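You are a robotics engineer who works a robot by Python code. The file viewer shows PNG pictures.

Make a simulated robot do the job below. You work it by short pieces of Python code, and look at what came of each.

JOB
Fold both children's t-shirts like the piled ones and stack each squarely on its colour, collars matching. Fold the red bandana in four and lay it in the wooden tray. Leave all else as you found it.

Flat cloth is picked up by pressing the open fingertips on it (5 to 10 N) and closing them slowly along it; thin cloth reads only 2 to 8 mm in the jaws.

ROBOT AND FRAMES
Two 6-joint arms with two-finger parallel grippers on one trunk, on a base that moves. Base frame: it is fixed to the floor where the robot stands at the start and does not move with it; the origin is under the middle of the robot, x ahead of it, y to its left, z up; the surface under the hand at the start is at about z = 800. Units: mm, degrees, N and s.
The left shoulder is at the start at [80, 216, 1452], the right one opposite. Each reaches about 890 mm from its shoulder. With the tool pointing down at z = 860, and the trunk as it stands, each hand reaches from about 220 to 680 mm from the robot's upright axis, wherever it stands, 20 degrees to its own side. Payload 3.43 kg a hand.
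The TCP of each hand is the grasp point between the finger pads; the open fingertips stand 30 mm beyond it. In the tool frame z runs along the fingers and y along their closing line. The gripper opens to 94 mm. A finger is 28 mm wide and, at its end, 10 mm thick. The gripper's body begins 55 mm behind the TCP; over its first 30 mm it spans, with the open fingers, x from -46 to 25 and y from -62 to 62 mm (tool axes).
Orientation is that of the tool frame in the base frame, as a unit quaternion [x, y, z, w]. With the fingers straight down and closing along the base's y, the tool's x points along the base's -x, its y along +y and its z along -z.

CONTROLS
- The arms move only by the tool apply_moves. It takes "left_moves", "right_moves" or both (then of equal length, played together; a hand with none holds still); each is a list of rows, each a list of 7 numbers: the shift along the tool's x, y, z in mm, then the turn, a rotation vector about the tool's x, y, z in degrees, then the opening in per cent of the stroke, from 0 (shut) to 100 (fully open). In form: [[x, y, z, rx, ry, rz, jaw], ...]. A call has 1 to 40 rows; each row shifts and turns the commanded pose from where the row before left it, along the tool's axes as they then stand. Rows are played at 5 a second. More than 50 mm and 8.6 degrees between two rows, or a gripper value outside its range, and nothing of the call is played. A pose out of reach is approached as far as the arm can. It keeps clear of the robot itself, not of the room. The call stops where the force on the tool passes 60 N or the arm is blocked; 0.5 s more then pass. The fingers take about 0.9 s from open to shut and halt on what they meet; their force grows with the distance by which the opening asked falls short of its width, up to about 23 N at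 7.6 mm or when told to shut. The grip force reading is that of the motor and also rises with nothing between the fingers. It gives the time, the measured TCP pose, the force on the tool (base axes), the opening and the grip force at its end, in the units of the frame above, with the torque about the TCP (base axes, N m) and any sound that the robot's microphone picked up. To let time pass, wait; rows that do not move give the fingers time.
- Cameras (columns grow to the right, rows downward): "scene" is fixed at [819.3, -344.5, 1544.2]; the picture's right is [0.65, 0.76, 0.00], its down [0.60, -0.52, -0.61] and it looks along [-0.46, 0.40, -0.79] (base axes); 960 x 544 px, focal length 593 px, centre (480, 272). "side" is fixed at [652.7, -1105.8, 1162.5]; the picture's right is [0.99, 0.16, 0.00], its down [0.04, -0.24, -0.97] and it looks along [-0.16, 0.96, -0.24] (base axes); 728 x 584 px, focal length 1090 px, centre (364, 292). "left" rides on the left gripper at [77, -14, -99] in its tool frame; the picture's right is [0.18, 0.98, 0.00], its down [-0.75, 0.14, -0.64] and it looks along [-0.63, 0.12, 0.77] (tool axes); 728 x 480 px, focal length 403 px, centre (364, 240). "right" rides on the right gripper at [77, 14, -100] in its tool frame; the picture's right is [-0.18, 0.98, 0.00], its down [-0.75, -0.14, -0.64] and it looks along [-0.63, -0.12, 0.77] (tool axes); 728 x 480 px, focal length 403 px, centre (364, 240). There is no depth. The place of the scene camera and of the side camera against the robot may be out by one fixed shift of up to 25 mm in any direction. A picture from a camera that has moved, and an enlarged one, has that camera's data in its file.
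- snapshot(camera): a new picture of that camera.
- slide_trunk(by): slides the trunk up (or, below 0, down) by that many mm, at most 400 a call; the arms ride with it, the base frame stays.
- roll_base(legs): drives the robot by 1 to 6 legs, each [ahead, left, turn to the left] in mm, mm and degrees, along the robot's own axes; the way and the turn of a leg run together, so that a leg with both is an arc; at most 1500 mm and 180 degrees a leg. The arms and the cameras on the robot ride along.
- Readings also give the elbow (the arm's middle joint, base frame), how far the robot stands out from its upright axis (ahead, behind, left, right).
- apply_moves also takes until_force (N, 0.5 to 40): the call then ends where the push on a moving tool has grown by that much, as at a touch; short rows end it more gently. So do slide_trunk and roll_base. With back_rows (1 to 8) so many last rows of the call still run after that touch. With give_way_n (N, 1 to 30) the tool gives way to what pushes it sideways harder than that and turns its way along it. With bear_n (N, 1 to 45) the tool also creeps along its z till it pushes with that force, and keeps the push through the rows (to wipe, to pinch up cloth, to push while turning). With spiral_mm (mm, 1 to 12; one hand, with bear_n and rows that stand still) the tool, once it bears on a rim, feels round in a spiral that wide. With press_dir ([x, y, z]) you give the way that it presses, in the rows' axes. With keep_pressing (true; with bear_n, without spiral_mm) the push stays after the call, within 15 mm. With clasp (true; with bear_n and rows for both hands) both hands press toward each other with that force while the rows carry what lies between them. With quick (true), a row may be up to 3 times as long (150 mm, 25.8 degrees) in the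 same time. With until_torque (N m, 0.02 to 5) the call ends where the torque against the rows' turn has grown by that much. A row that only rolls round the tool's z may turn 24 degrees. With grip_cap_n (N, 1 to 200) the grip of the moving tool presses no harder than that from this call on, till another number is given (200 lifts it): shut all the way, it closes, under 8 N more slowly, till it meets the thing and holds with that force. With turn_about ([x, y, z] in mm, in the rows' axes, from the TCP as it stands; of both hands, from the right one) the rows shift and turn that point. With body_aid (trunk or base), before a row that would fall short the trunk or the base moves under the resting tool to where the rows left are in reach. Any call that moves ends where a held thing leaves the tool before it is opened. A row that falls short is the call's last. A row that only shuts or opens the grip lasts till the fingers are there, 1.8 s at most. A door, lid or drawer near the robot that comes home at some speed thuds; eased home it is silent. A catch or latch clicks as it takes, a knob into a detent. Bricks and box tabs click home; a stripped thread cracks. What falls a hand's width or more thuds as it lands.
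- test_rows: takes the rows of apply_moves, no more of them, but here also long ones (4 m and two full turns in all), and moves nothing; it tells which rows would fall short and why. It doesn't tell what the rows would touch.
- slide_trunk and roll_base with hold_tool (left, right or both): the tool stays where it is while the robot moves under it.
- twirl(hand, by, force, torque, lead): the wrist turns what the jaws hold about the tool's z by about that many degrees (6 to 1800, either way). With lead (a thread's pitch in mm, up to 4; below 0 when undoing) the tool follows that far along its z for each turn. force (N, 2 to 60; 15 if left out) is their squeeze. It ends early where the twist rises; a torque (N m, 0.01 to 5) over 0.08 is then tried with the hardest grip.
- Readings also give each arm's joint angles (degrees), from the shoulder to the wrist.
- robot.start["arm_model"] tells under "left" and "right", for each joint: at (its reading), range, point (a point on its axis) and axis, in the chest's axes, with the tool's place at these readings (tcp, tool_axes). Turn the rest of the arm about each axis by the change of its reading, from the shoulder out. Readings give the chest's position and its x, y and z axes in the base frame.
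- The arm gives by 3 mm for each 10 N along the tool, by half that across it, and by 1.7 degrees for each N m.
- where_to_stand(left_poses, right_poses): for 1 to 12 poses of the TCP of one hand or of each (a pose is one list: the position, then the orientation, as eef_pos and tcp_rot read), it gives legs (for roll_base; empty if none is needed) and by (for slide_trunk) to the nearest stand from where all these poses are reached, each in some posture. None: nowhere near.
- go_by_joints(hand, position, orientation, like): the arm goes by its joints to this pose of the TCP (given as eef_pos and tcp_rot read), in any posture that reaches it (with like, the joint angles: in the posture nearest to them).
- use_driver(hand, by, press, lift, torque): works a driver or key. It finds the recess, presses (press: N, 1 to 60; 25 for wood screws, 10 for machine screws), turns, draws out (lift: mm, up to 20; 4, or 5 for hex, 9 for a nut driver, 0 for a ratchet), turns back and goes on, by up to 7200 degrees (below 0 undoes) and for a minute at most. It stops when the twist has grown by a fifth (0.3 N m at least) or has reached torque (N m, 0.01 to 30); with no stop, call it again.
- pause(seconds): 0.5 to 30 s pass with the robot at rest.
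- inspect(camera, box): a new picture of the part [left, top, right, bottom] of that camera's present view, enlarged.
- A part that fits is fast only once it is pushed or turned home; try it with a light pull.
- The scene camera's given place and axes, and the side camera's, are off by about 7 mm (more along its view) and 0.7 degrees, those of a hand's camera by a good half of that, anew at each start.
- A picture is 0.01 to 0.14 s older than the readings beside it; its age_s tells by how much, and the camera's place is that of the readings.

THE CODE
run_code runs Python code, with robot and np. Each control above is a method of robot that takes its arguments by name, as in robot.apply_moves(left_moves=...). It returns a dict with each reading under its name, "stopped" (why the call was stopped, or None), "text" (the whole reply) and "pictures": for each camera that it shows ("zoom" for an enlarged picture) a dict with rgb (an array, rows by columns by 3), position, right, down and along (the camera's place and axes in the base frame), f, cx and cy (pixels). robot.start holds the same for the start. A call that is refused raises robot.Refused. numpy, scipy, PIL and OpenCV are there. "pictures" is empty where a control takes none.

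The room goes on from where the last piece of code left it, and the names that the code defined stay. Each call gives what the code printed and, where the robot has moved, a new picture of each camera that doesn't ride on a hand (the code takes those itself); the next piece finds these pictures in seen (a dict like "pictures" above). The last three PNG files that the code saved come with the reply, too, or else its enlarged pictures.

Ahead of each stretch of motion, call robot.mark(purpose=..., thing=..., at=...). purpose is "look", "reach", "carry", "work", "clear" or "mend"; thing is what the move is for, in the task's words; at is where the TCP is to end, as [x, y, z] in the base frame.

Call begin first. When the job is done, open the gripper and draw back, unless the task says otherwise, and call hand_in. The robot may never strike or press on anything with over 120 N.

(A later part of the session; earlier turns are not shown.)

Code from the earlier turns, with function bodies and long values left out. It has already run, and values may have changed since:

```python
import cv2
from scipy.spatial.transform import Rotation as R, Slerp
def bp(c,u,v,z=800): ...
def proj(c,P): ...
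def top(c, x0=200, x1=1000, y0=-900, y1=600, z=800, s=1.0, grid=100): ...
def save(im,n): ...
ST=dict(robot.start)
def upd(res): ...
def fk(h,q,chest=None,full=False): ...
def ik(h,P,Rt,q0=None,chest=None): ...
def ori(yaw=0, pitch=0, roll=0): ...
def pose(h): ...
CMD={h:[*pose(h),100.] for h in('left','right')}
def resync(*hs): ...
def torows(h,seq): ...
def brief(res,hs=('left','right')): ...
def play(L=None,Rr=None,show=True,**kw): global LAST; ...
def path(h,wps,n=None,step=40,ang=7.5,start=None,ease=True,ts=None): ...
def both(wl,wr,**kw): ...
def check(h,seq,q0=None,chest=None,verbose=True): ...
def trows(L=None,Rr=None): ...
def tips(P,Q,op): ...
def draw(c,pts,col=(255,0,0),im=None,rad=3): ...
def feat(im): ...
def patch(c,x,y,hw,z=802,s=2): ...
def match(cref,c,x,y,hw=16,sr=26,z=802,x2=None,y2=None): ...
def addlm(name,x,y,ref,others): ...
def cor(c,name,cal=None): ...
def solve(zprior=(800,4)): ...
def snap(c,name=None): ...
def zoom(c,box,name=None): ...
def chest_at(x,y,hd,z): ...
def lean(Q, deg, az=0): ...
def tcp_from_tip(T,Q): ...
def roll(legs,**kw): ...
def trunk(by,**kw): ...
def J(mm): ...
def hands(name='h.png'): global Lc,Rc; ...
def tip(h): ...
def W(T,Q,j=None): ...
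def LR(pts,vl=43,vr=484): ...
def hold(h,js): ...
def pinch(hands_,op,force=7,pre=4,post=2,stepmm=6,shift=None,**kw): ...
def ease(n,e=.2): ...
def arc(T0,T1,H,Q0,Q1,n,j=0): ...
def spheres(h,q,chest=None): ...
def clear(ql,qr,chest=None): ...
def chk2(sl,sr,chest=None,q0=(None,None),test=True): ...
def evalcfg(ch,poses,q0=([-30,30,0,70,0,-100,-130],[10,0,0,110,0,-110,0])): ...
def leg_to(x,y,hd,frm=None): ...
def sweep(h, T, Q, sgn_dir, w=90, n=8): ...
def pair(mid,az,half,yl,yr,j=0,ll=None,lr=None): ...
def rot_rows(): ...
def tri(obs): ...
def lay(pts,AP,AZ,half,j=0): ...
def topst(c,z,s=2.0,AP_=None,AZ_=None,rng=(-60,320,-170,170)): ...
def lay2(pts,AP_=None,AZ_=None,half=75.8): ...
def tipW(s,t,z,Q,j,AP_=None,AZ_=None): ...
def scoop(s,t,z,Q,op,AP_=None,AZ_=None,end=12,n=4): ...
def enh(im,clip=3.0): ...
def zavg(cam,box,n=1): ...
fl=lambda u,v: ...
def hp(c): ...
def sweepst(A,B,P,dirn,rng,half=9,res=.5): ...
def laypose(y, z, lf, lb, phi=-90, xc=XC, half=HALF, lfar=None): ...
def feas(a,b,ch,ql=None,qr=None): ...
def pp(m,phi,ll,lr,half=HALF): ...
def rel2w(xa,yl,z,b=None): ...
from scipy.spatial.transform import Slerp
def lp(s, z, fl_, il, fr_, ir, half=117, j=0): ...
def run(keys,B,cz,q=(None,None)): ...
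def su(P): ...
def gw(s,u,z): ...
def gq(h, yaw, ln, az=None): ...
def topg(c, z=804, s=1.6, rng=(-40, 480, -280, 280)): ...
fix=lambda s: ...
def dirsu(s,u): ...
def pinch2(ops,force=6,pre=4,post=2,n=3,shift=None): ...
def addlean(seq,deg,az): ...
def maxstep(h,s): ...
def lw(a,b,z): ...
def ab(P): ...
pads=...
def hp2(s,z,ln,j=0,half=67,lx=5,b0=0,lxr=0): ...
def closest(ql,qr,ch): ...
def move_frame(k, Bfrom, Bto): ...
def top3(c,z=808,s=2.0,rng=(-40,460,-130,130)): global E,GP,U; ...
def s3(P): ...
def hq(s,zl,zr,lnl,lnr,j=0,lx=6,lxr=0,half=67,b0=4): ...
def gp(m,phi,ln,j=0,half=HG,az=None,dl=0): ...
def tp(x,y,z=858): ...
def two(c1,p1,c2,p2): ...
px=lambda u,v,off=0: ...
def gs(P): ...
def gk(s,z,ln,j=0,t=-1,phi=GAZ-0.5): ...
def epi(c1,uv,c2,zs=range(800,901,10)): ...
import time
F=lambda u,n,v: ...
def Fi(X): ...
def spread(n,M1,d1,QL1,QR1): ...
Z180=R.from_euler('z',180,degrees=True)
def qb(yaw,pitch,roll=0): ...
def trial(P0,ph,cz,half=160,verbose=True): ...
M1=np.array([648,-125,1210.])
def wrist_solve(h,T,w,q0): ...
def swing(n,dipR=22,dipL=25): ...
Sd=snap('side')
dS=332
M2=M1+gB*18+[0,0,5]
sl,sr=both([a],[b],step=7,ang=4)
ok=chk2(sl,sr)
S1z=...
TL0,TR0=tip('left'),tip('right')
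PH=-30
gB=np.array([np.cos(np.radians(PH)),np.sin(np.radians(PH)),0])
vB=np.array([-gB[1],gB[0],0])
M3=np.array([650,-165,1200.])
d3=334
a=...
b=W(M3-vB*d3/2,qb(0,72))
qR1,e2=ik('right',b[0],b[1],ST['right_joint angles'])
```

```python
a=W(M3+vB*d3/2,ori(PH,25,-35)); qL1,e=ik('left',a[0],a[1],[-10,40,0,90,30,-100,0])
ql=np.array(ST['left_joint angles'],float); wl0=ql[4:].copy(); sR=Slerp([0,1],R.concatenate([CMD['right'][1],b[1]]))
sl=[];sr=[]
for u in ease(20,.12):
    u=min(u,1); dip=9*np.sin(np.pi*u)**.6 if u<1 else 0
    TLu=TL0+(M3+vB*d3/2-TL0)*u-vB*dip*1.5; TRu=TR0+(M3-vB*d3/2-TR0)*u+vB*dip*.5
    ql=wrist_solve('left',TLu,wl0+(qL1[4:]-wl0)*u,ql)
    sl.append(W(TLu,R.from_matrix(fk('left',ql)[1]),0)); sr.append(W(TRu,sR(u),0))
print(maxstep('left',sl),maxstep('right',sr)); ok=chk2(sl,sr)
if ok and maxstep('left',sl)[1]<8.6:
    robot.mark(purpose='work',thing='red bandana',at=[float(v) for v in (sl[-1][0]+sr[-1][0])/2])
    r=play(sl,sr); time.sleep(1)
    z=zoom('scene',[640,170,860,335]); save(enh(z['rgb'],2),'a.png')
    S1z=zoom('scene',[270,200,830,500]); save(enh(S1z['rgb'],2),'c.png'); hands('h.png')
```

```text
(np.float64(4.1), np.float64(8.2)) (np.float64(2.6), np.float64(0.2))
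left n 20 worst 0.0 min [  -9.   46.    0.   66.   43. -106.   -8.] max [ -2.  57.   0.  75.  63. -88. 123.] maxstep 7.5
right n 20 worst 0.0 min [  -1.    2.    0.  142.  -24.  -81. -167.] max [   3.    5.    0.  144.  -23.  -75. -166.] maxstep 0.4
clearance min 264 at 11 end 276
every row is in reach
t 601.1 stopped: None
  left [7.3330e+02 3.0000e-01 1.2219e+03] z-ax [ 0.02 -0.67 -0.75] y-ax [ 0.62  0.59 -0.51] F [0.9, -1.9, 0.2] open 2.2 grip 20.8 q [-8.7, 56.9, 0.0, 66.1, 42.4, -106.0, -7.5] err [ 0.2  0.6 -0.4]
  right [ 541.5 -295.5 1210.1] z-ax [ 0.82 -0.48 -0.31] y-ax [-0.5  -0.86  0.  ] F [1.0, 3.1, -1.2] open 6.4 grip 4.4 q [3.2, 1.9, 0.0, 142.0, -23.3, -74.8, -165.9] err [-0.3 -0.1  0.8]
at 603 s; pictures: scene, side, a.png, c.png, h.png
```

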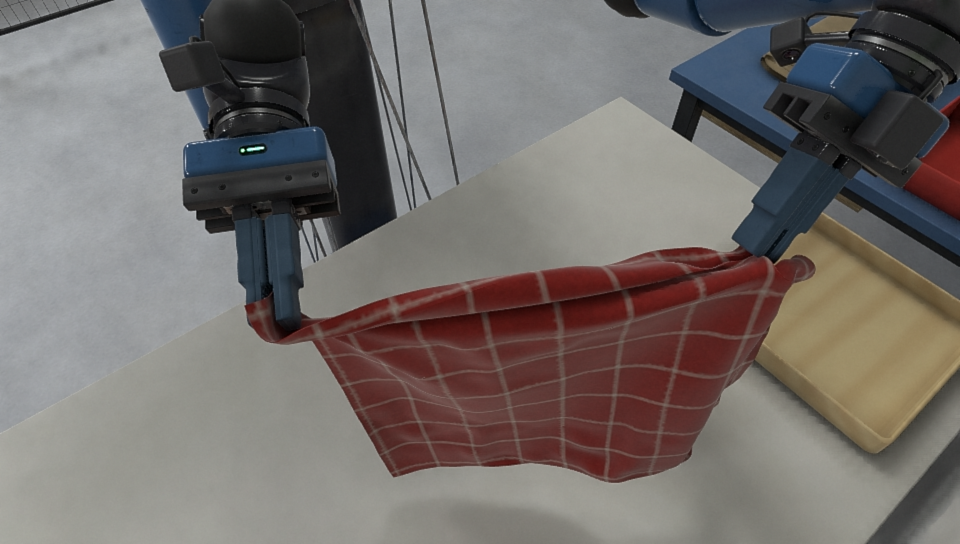

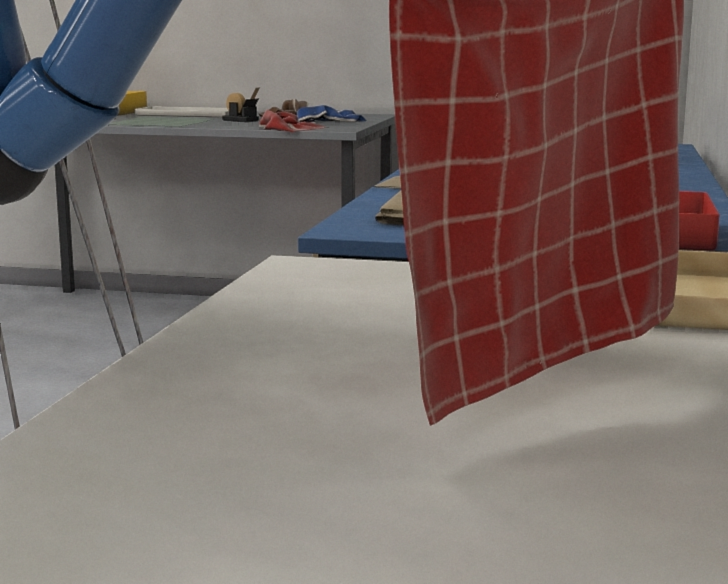

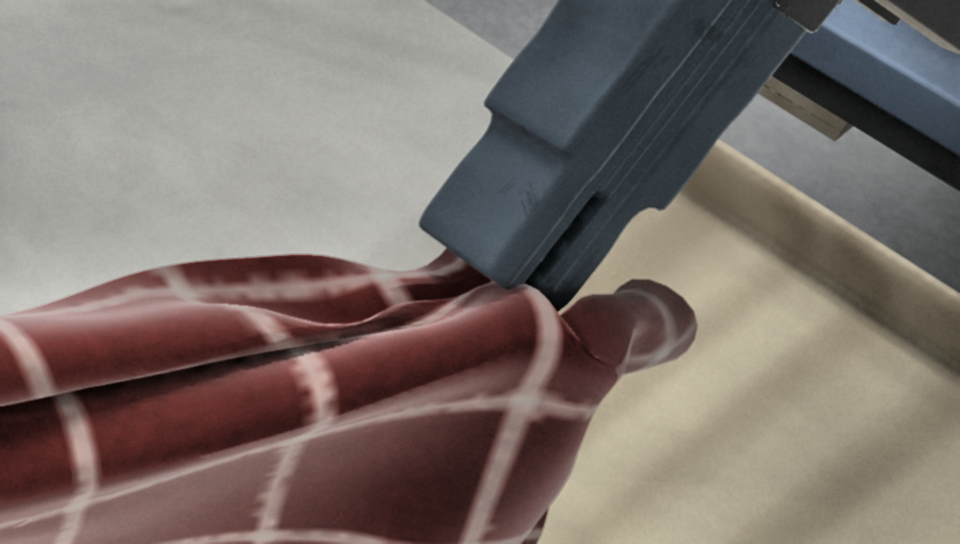

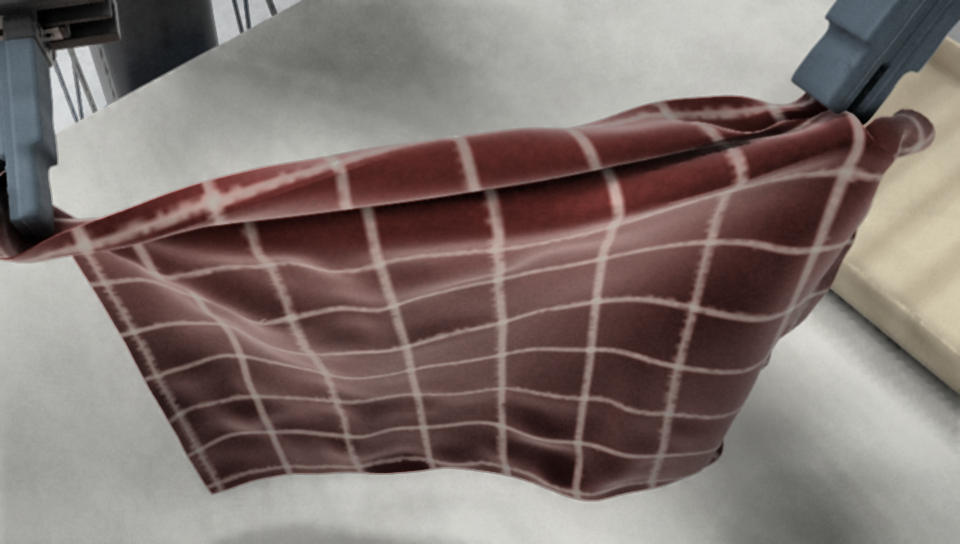

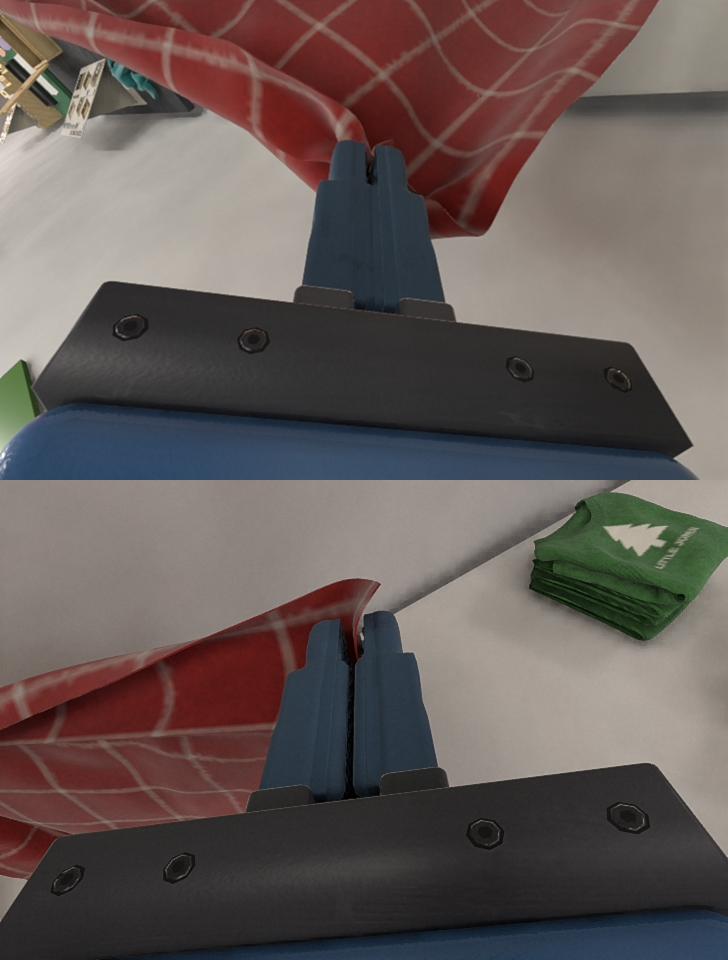

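```python
S1z=zoom('scene',[540,380,760,504]); D1z=zoom('side',[520,230,720,390]); save(enh(S1z['rgb'],2),'a.png'); save(enh(D1z['rgb'],2),'b.png')
z=zoom('right',[0,280,250,440]); save(enh(z['rgb'],2),'c.png')
```

```text
at 608 s; pictures: a.png, b.png, c.png
```

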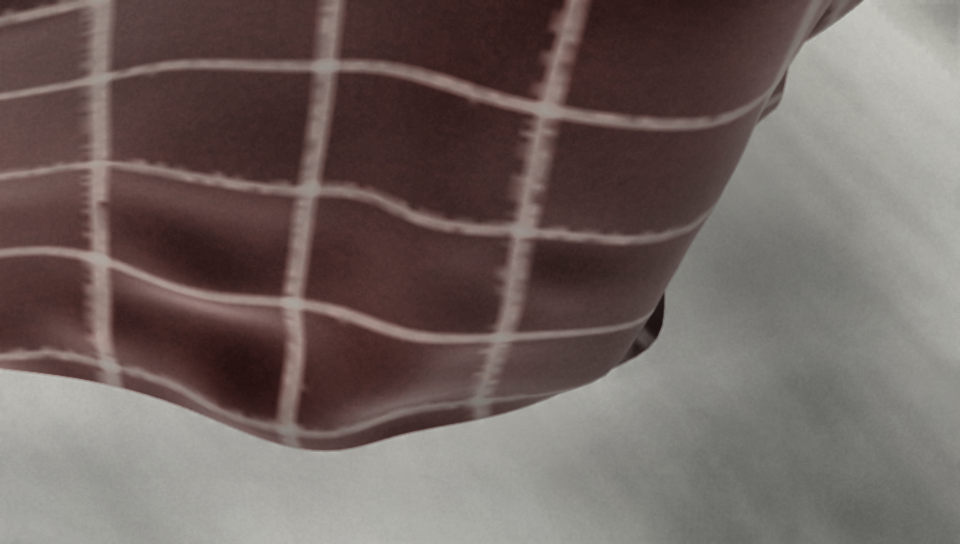

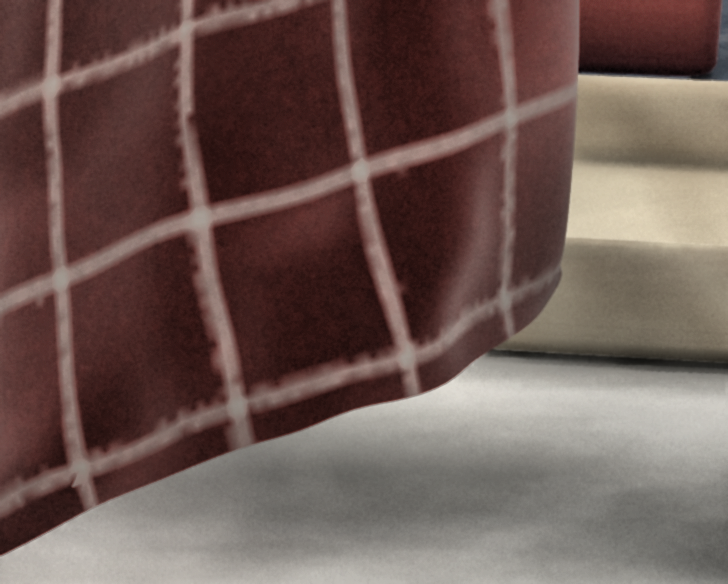

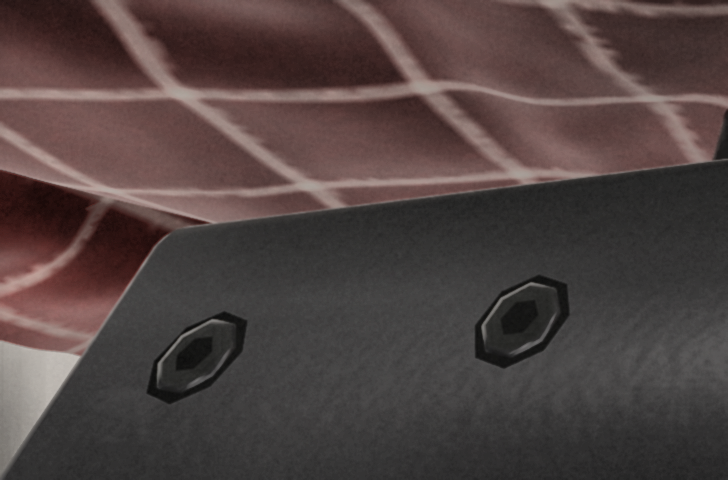

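```python
def Bf(X,O=None):
    d=np.array(X)-(M3 if O is None else O); return np.round([d@gB,d@vB,X[2]],0)
for nm,a,b in [('4',(108,365),(236,406)),('5',(290,430),(407,356)),('6',(485,403),(503,300)),('5up',(293,302),(360,171)),('6up',(503,337),(510,120)),('end',(648,338),(558,272))]:
    X,r_=tri([(S1z,a),(D1z,b)]); print(nm,Bf(X),r_)
Sc=snap('scene');Sd=snap('side'); X,r_=tri([(Sc,(394,476)),(Sd,(431,424))]); print('0',Bf(X),r_)
Lc=snap('left')
for uv in [(490,232),(548,135),(598,78),(635,28),(655,2)]:
    print(uv,[tuple(float(v) for v in Bf(bp(Lc,*uv,z))[:2]) for z in (1180,1150,1100,1050,1000)])
for uv in [(790,330),(770,360),(853,240),(930,125)]:
    pass
z=zoom('scene',[660,240,840,480]); save(enh(z['rgb'],2),'a.png')
```

```text
4 [ 16.  61. 870.] [0.1 0.1]
5 [ 44.  99. 880.] [0.2 0.2]
6 [ 48. 147. 885.] [0.7 0.7]
5up [ 28.  97. 926.] [0.1 0.1]
6up [ 49. 140. 935.] [0. 0.]
end [ 41. 195. 883.] [0.6 0.6]
0 [ -18. -132.  837.] [0.3 0.3]
(490, 232) [(24.0, 214.0), (71.0, 209.0), (149.0, 201.0), (228.0, 193.0), (306.0, 185.0)]
(548, 135) [(-32.0, 219.0), (-4.0, 215.0), (43.0, 210.0), (90.0, 205.0), (137.0, 199.0)]
(598, 78) [(-53.0, 223.0), (-31.0, 222.0), (5.0, 219.0), (40.0, 216.0), (76.0, 213.0)]
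(635, 28) [(-65.0, 225.0), (-48.0, 224.0), (-19.0, 222.0), (10.0, 220.0), (39.0, 219.0)]
(655, 2) [(-70.0, 226.0), (-55.0, 225.0), (-29.0, 224.0), (-3.0, 223.0), (23.0, 221.0)]
at 612 s; pictures: a.png
```

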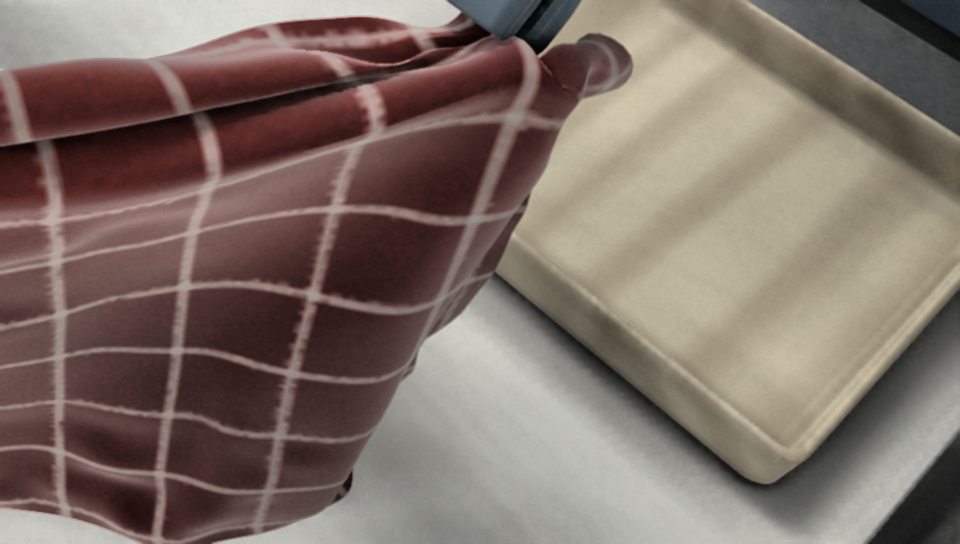

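```python
resync()
PH=-12; gB=np.array([np.cos(np.radians(PH)),np.sin(np.radians(PH)),0]); vB=np.array([-gB[1],gB[0],0]); CB=np.array([492,-90,0.])
def cb(s,t,z): return CB+gB*s+vB*t+[0,0,z]
prof=[(0,385,0),(55,338,.1),(148,280,.25),(255,200,.5),(350,102,.8),(388,50,.95),(400,32,1)]
def keys(d,h,u):
    # left holds 38 mm deeper: lower while hanging, farther forward when laid
    sL=232-d+38*u**1.3; hL=h-36*(1-u)**0.8*1.0-4*u
    return (W(cb(sL,144,801+hL),ori(PH-4,27-24*u,-33+16*u),0), W(cb(232-d,-186,801+h),ori(-27-10*u,70-35*u)*Z180,0))
ks=[keys(*p) for p in prof]
s0l,s0r=both([ks[0][0]],[ks[0][1]],step=11,ang=3)
n=24
s1l=path('left',[k[0] for k in ks[1:]],n=n,start=s0l[-1],ts=np.array([.13,.33,.58,.82,.94,1])); s1r=path('right',[k[1] for k in ks[1:]],n=n,start=s0r[-1],ts=np.array([.13,.33,.58,.82,.94,1]))
sl=s0l+s1l; sr=s0r+s1r
tp=lambda k:k[0]+30*k[1].apply([0,0,1])
print(len(sl),maxstep('left',sl),maxstep('right',sr),[round(np.linalg.norm(tp(a)-tp(b))) for a,b in zip(sl,sr)][::3]); ok=chk2(sl,sr); print(ok,tp(sl[-1]),tp(sr[-1]))
```

```text
35 (np.float64(23.3), np.float64(1.6)) (np.float64(24.7), np.float64(2.0)) [334, 330, 329, 331, 332, 332, 331, 331, 331, 331, 332, 332]
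left n 35 worst 0.0 min [ -20.  -10.    0.   67.   17. -107.   -7.] max [ -8.  57.   0. 116.  42. -94.   9.] maxstep 4.0
right n 35 worst 0.0 min [ -13.  -45.    0.  121.  -31.  -75. -166.] max [   5.   16.    0.  141.  -19.  -58. -122.] maxstep 3.7
clearance min 221 at 34 end 221
every row is in reach
True [394.78009538  77.88177431 829.        ] [ 288.99962858 -237.00628968  833.        ]
at 615 s; pictures: scene, side
```

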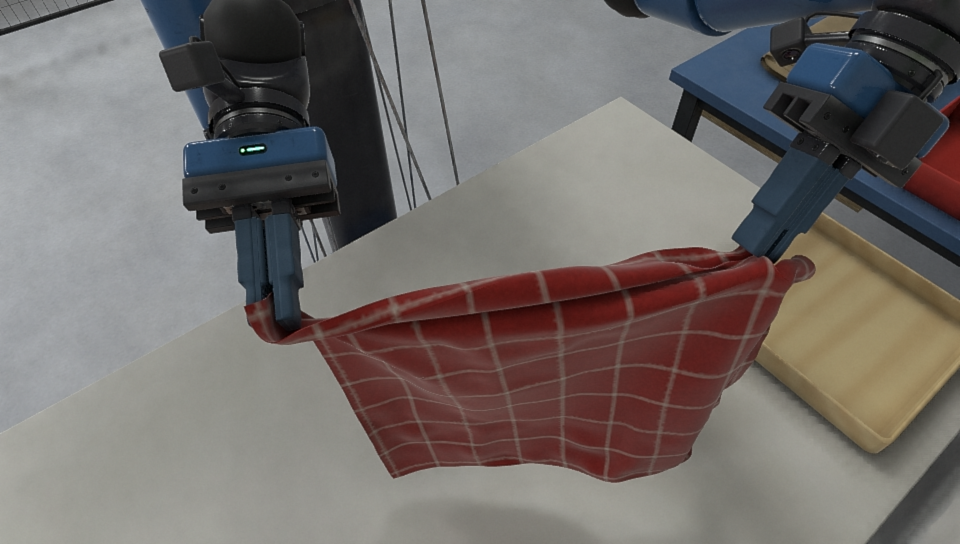

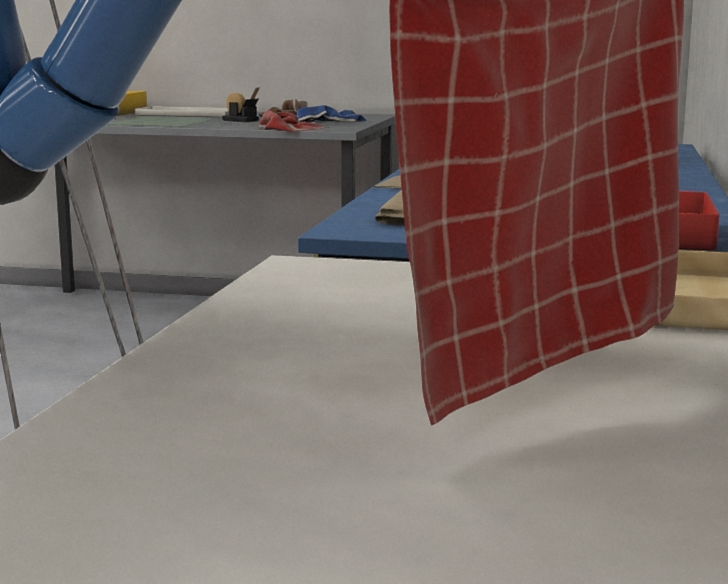

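```python
robot.mark(purpose='carry',thing='red bandana',at=[float(v) for v in (sl[-1][0]+sr[-1][0])/2])
r=play(sl,sr); hands('h.png'); Sc=snap('scene')
def topb(c,z=803,s=1.6,rng=(-270,270,-270,270)): return topst(c,z,s,CB,PH,rng)
save(topb(Sc),'t.png')
```

```text
t 623.1 stopped: None
  left [395.1  86.4 858.9] z-ax [-0.04 -0.3  -0.95] y-ax [ 0.28  0.91 -0.3 ] F [1.5, -1.3, 0.8] open 2.2 grip 21.3 q [-19.8, -9.8, 0.0, 109.7, 16.9, -94.8, 8.5] err [-0.7 -0.3  1.3]
  right [ 274.2 -226.4  858.2] z-ax [ 0.46 -0.34 -0.82] y-ax [-0.6 -0.8 -0. ] F [0.2, 1.8, -0.5] open 6.4 grip 3.7 q [-13.0, -45.6, 0.0, 125.2, -29.6, -57.6, -121.9] err [-1.1  0.3  0.6]
at 624 s; pictures: scene, side, h.png, t.png
```

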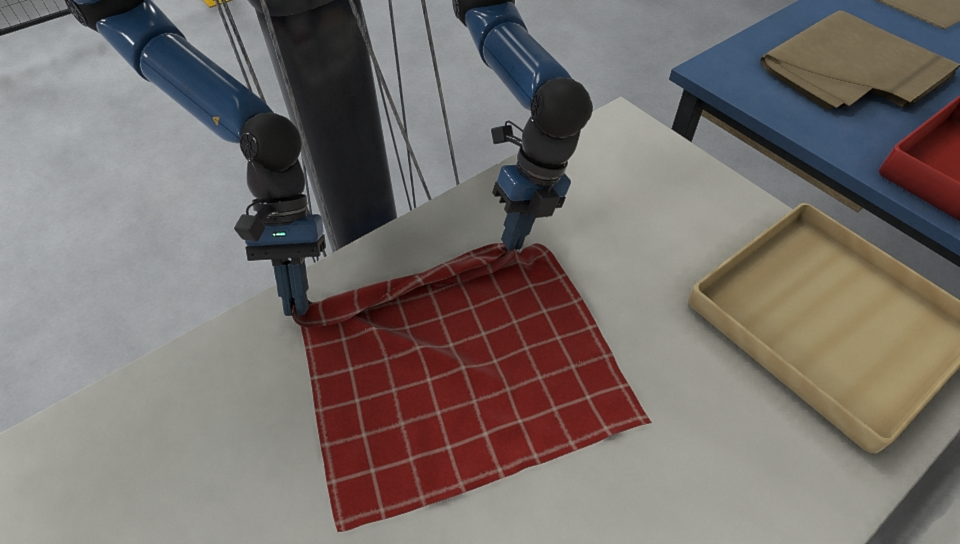

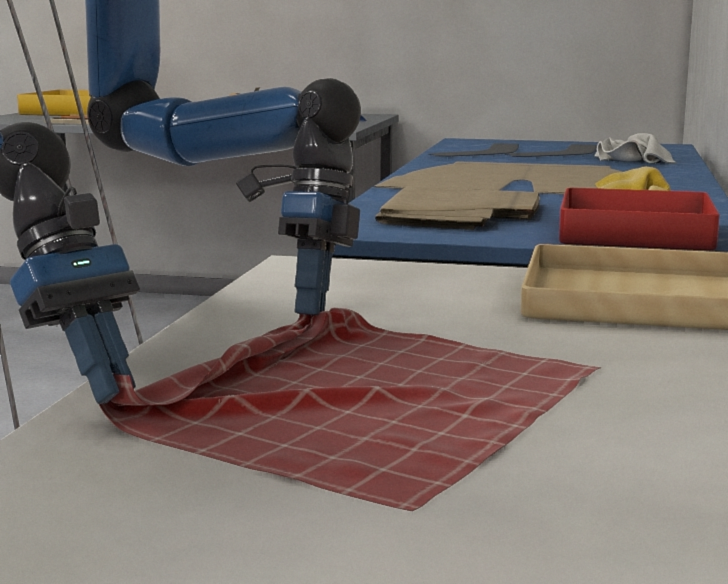

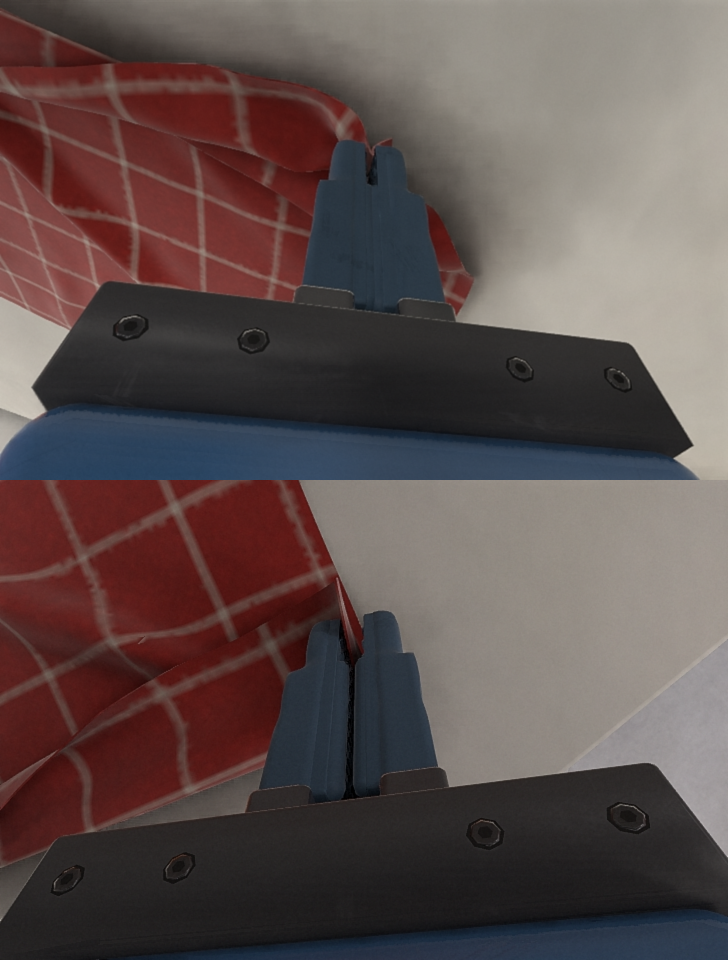

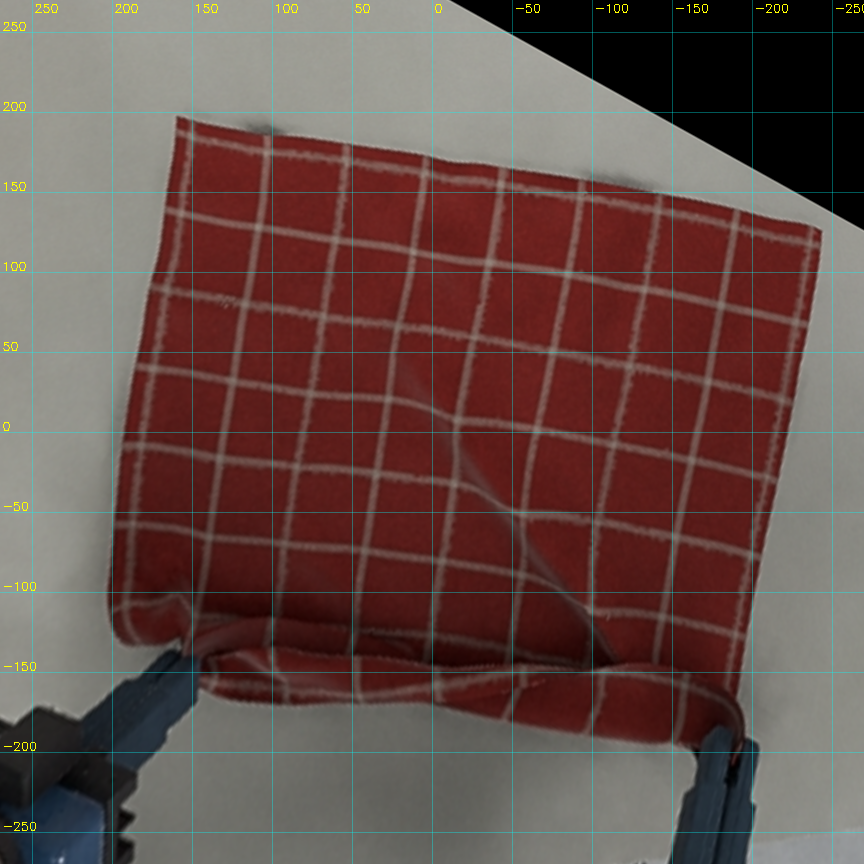

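```python
z=zoom('scene',[455,215,585,300]); save(enh(z['rgb'],2),'a.png')
z=zoom('side',[230,275,400,380]); save(enh(z['rgb'],2),'b.png')
z=zoom('left',[230,60,500,330]); save(enh(z['rgb'],2),'c.png')
```

```text
at 624 s; pictures: a.png, b.png, c.png
```

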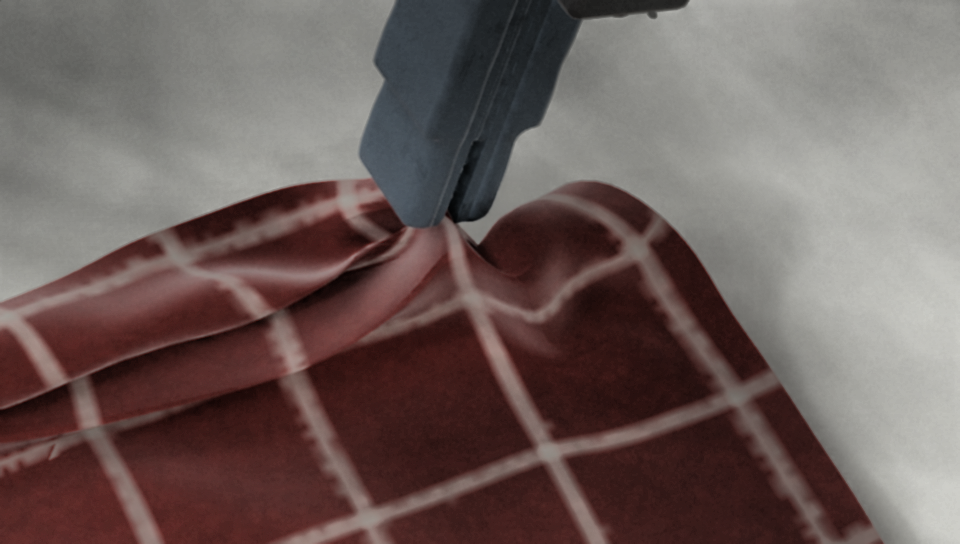

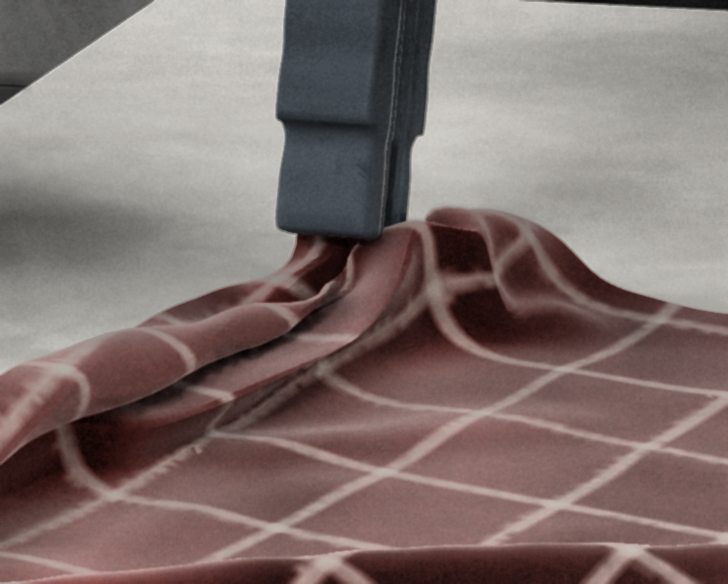

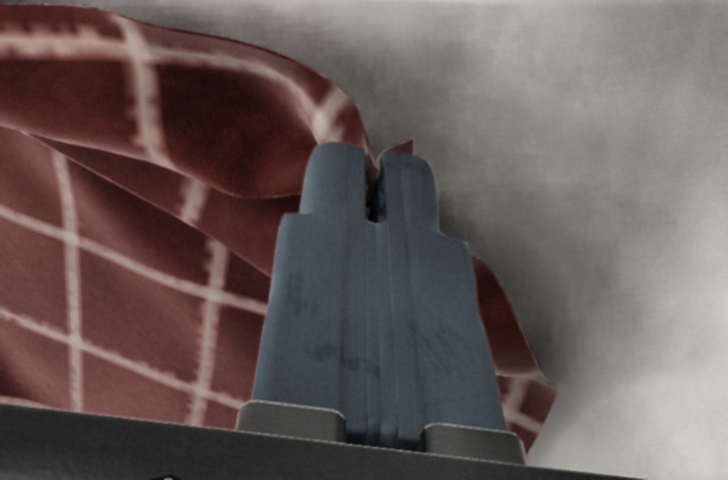

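```python
resync('left'); T0=tip('left'); Q0=CMD['left'][1]
sl=[W(T0-gB*2+[0,0,-3],Q0,J(14)),W(T0-gB*5+[0,0,-5],Q0,J(22)),W(T0-gB*10+vB*2+[0,0,-3],Q0,J(28))]
sl+=path('left',[W(T0-gB*25+vB*15+[0,0,25],ori(PH-10,2,-10),J(30)),W(T0-gB*40+vB*35+[0,0,62],ori(PH-25,0,-3),J(30))],n=5,start=sl[-1])
print(check('left',sl)[0],maxstep('left',sl))
robot.mark(purpose='clear',thing='red bandana',at=[float(v) for v in sl[-1][0]])
play(sl,None); time.sleep(.5)
Sc=snap('scene'); save(topb(Sc),'t.png')
z=zoom('scene',[440,200,600,320]); save(enh(z['rgb'],2),'a.png'); Lc=snap('left'); save(enh(Lc['rgb'],2),'b.png')
```

```text
left n 8 worst 0.0 min [ -26.  -12.    0.  109.    3. -113.   -7.] max [-20. -10.   0. 124.  17. -94.   8.] maxstep 6.0
4.464399068076548e-10 (np.float64(23.4), np.float64(6.9))
t 625.7 stopped: None
  left [362.8 120.7 922.3] z-ax [-0.03 -0.04 -1.  ] y-ax [ 0.6   0.8  -0.05] F [-0.4, -0.8, 0.4] open 31.4 grip 0.0 q [-26.2, -11.4, 0.0, 124.4, 3.0, -113.3, -6.5] err [-0.3 -0.6  0.1]
at 626 s; pictures: scene, side, t.png, a.png, b.png
```

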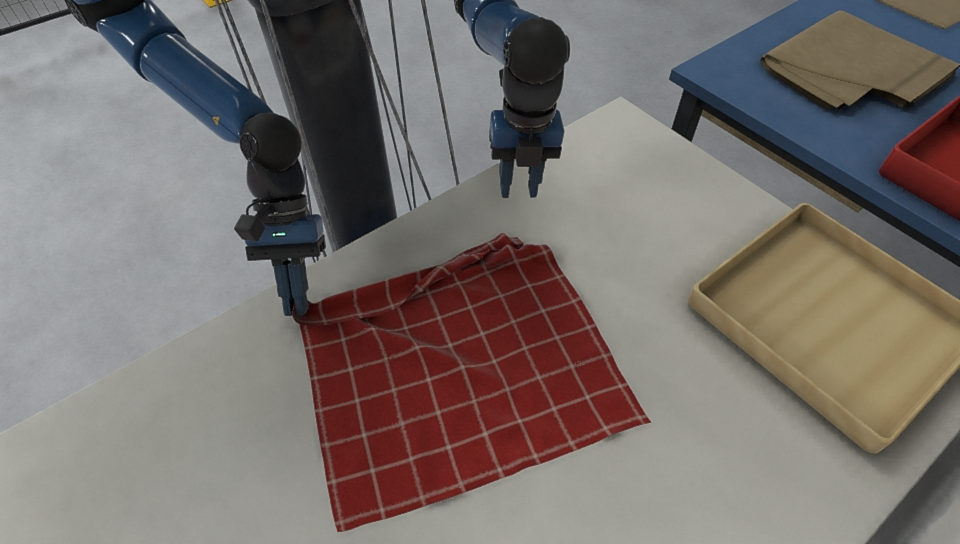

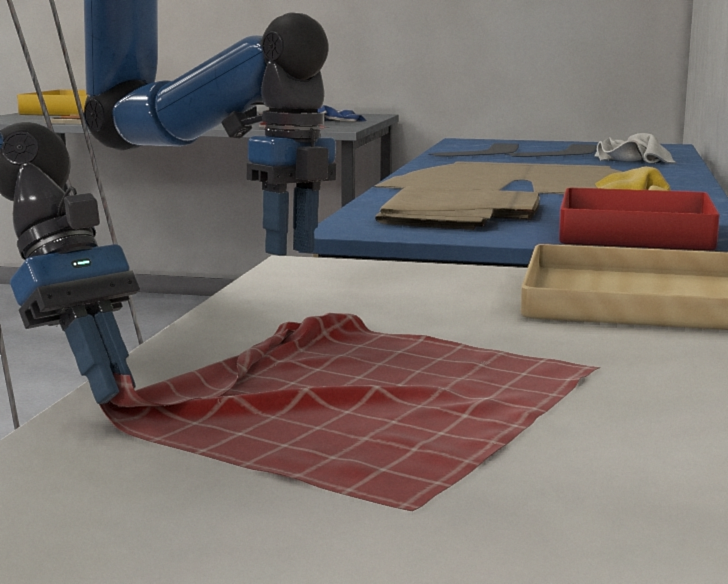

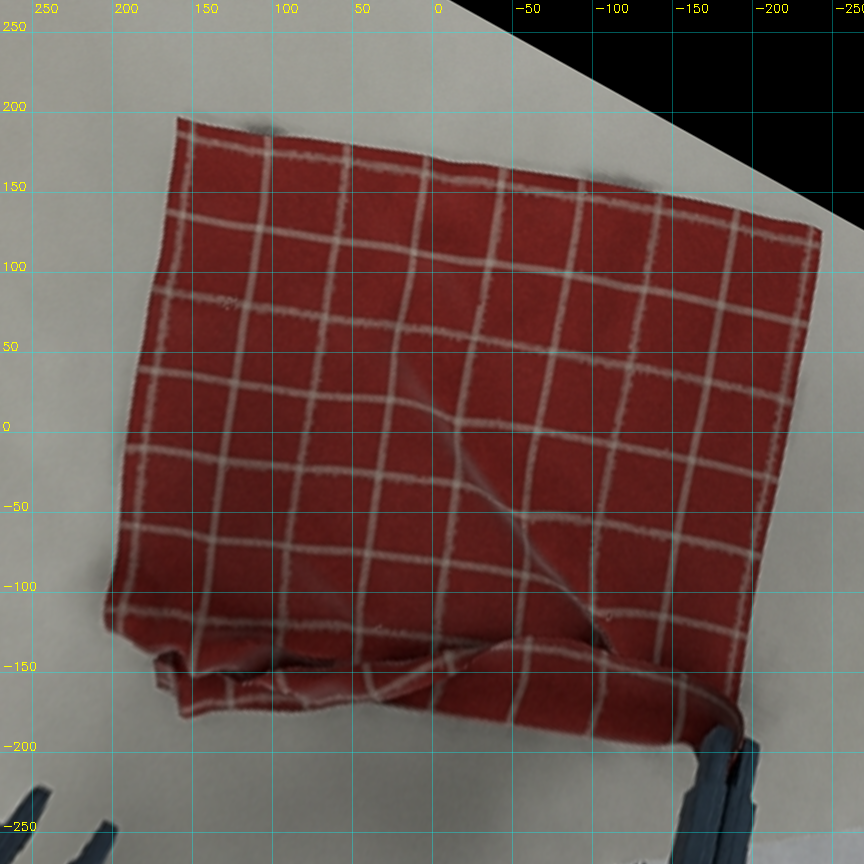

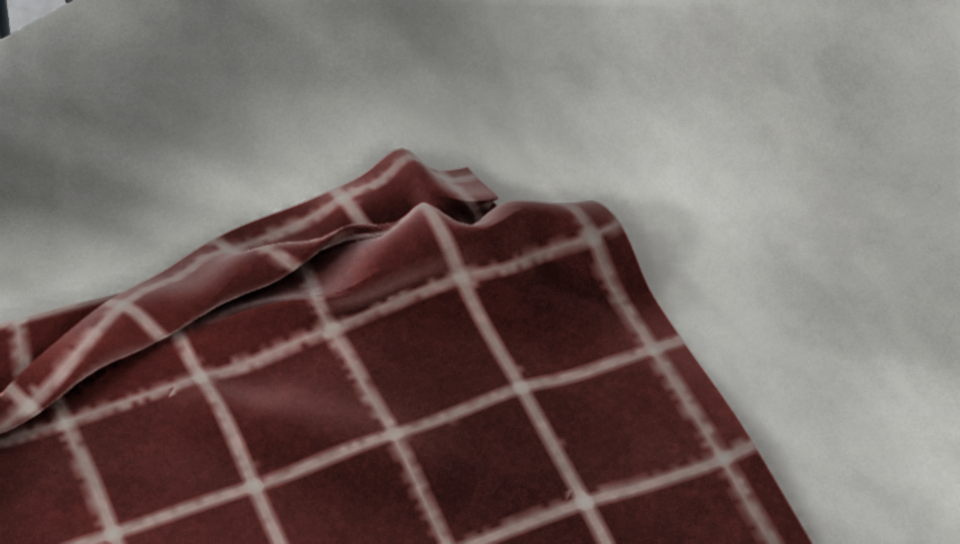

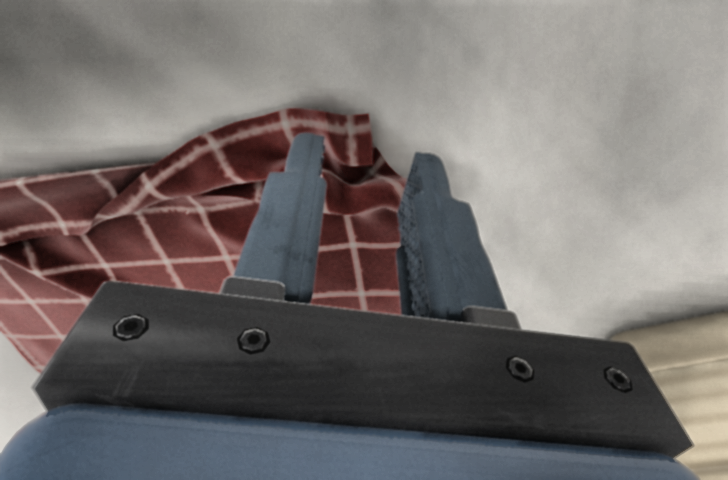

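```python
ZL=zoom('left',[230,85,430,217]); save(enh(ZL['rgb'],2),'a.png')
ZS=zoom('scene',[470,222,560,273]); save(enh(ZS['rgb'],2),'b.png')
ZD=zoom('side',[245,290,375,375]); save(enh(ZD['rgb'],2),'c.png')
```

```text
at 626 s; pictures: a.png, b.png, c.png
```

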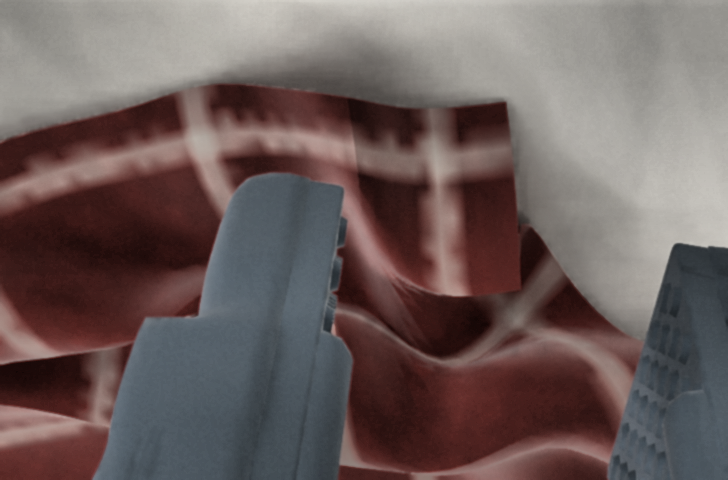

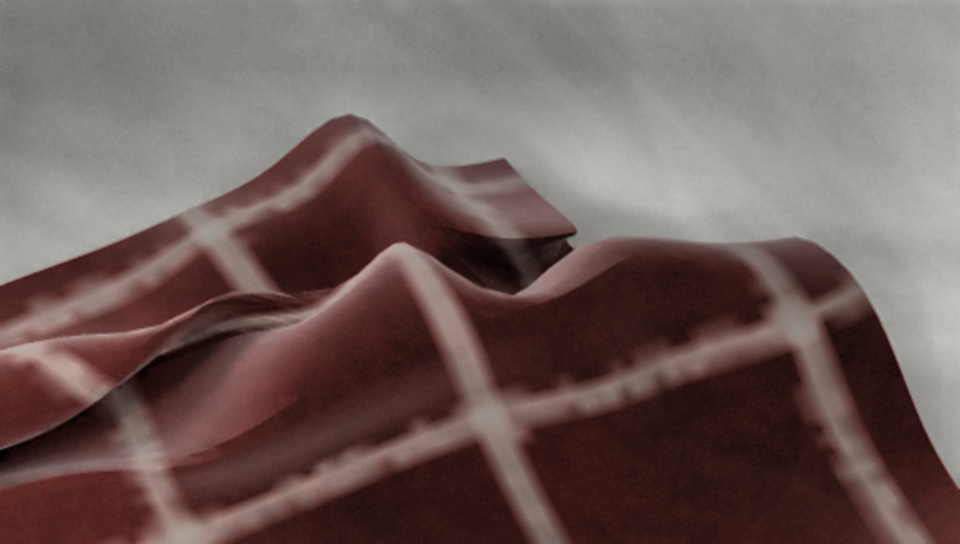

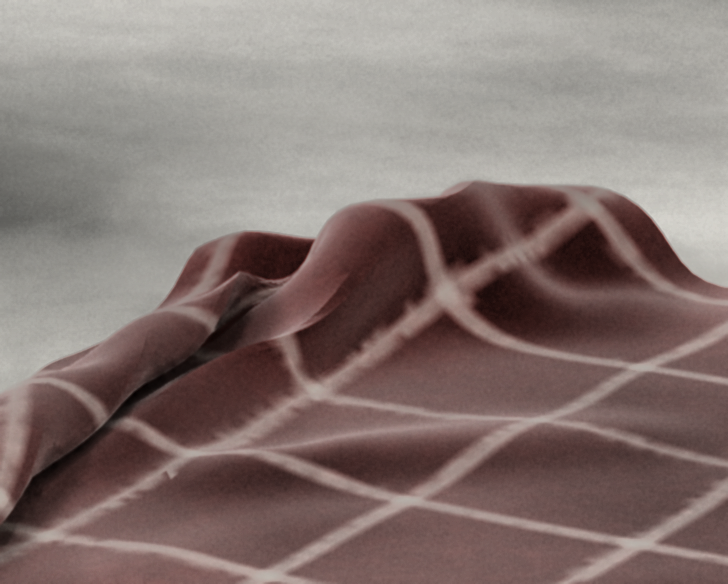

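```python
# frame of the cloth as it lies
FL=cb(197,160,0); FR=cb(125,-243,0); vB2=(FL-FR)/np.linalg.norm(FL-FR); gB2=np.array([vB2[1],-vB2[0],0]); LB=np.linalg.norm(FL-FR)
PH=float(np.degrees(np.arctan2(gB2[1],gB2[0]))); gB,vB=gB2,vB2; CB=(FL+FR)/2-gB*LB/2; print(PH,LB,CB,FL,FR)
def Bf(X): d=np.array(X)-CB; return np.round([d@gB,d@vB,X[2]],1)
for nm,a,b in [('tip',(504,158),(508,101)),('fold end',(577,233),(521,290)),('cx',(455,188),(442,160)),('ridge edge',(347,114),(349,98)),('c7',(208,230),(203,140)),('c7 edge',(188,210),(190,88))]:
    X,r_=tri([(ZS,a),(ZL,b)]); print(nm,X,Bf(X),r_)
X,r_=tri([(ZS,(347,114)),(ZD,(215,240))]); print('ridge',Bf(X),r_)
X,r_=tri([(ZS,(402,243)),(ZD,(390,200))]); print('hump',Bf(X),r_)
X,r_=tri([(ZS,(488,417)),(ZD,(445,293))]); print('r2c7',Bf(X),r_)
print('low',Bf(bp(ZL,525,225,804)),Bf(bp(ZL,515,322,804)),'right tips',Bf(tip('right')))
save(topb(Sc),'t.png')
```

```text
-22.129592282276217 409.38124041045165 [451.24150787 -86.95938833   0.        ] [717.96094788  25.54501303   0.        ] [ 563.74590922 -353.67882833    0.        ]
tip [372.8 112.9 802. ] [-148.   155.6  802. ] [0.6 0.6]
fold end [397.5 103.7 813.5] [-121.6  156.4  813.5] [0.5 0.5]
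cx [375.1 100.4 806.6] [-141.1  144.9  806.6] [0.7 0.7]
ridge edge [358.1  94.2 813.4] [-154.5  132.7  813.4] [1. 1.]
c7 [356.4  67.7 805.5] [-146.1  107.5  805.5] [1. 1.]
c7 edge [349.5  69.5 802.6] [-153.2  106.6  802.6] [0.7 0.7]
ridge [-155.1  132.3  812.3] [0.6 0.6]
hump [-110.3  126.   830.6] [4. 4.]
r2c7 [-96.7 132.3 809.3] [0.2 0.2]
low [-127.9  157.6  804. ] [-110.1  154.8  804. ] right tips [ -94.6 -200.2  833.3]
at 626 s; pictures: t.png
```

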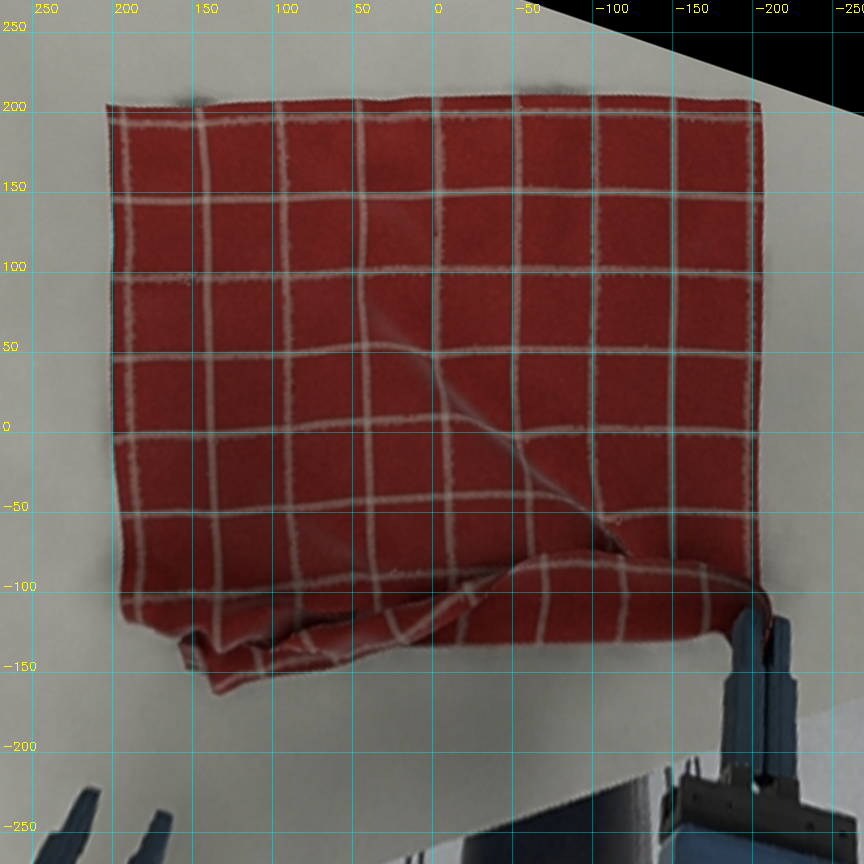

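```python
resync('left'); op=26
Tg=cb(-145.5,133,807); QB=gq('left',PH+2,4.5)
sl=path('left',[W(Tg+[0,5,55],gq('left',PH+35,4),J(op)),W(Tg+[0,0,30],QB,J(op))],step=30,ang=8); print(check('left',sl)[0],maxstep('left',sl))
robot.mark(purpose='reach',thing='red bandana',at=[float(v) for v in tcp_from_tip(Tg,QB)])
play(sl,None)
Lc=snap('left'); a=pads(Lc,Tg-[0,0,3],QB,op); save(cv2.resize(a[40:330,200:560],None,fx=3,fy=3),'a.png'); print(Bf(tip('left')))
```

```text
left n 11 worst 0.0 min [ -35.  -13.    0.  116.   -3. -113.  -73.] max [-27. -11.   0. 124.   3. -98.  -9.] maxstep 7.8
9.051234804466324e-13 (np.float64(8.3), np.float64(7.7))
t 628.4 stopped: None
  left [365.   92.5 867. ] z-ax [ 0.07 -0.03 -1.  ] y-ax [ 0.94 -0.34  0.08] F [0.7, -0.2, 0.0] open 25.3 grip 0.1 q [-33.8, -12.9, 0.0, 115.5, -1.3, -98.4, -73.3] err [0.6 0.6 0.1]
[-145.2  133.9  837.1]
at 628 s; pictures: scene, side, a.png
```

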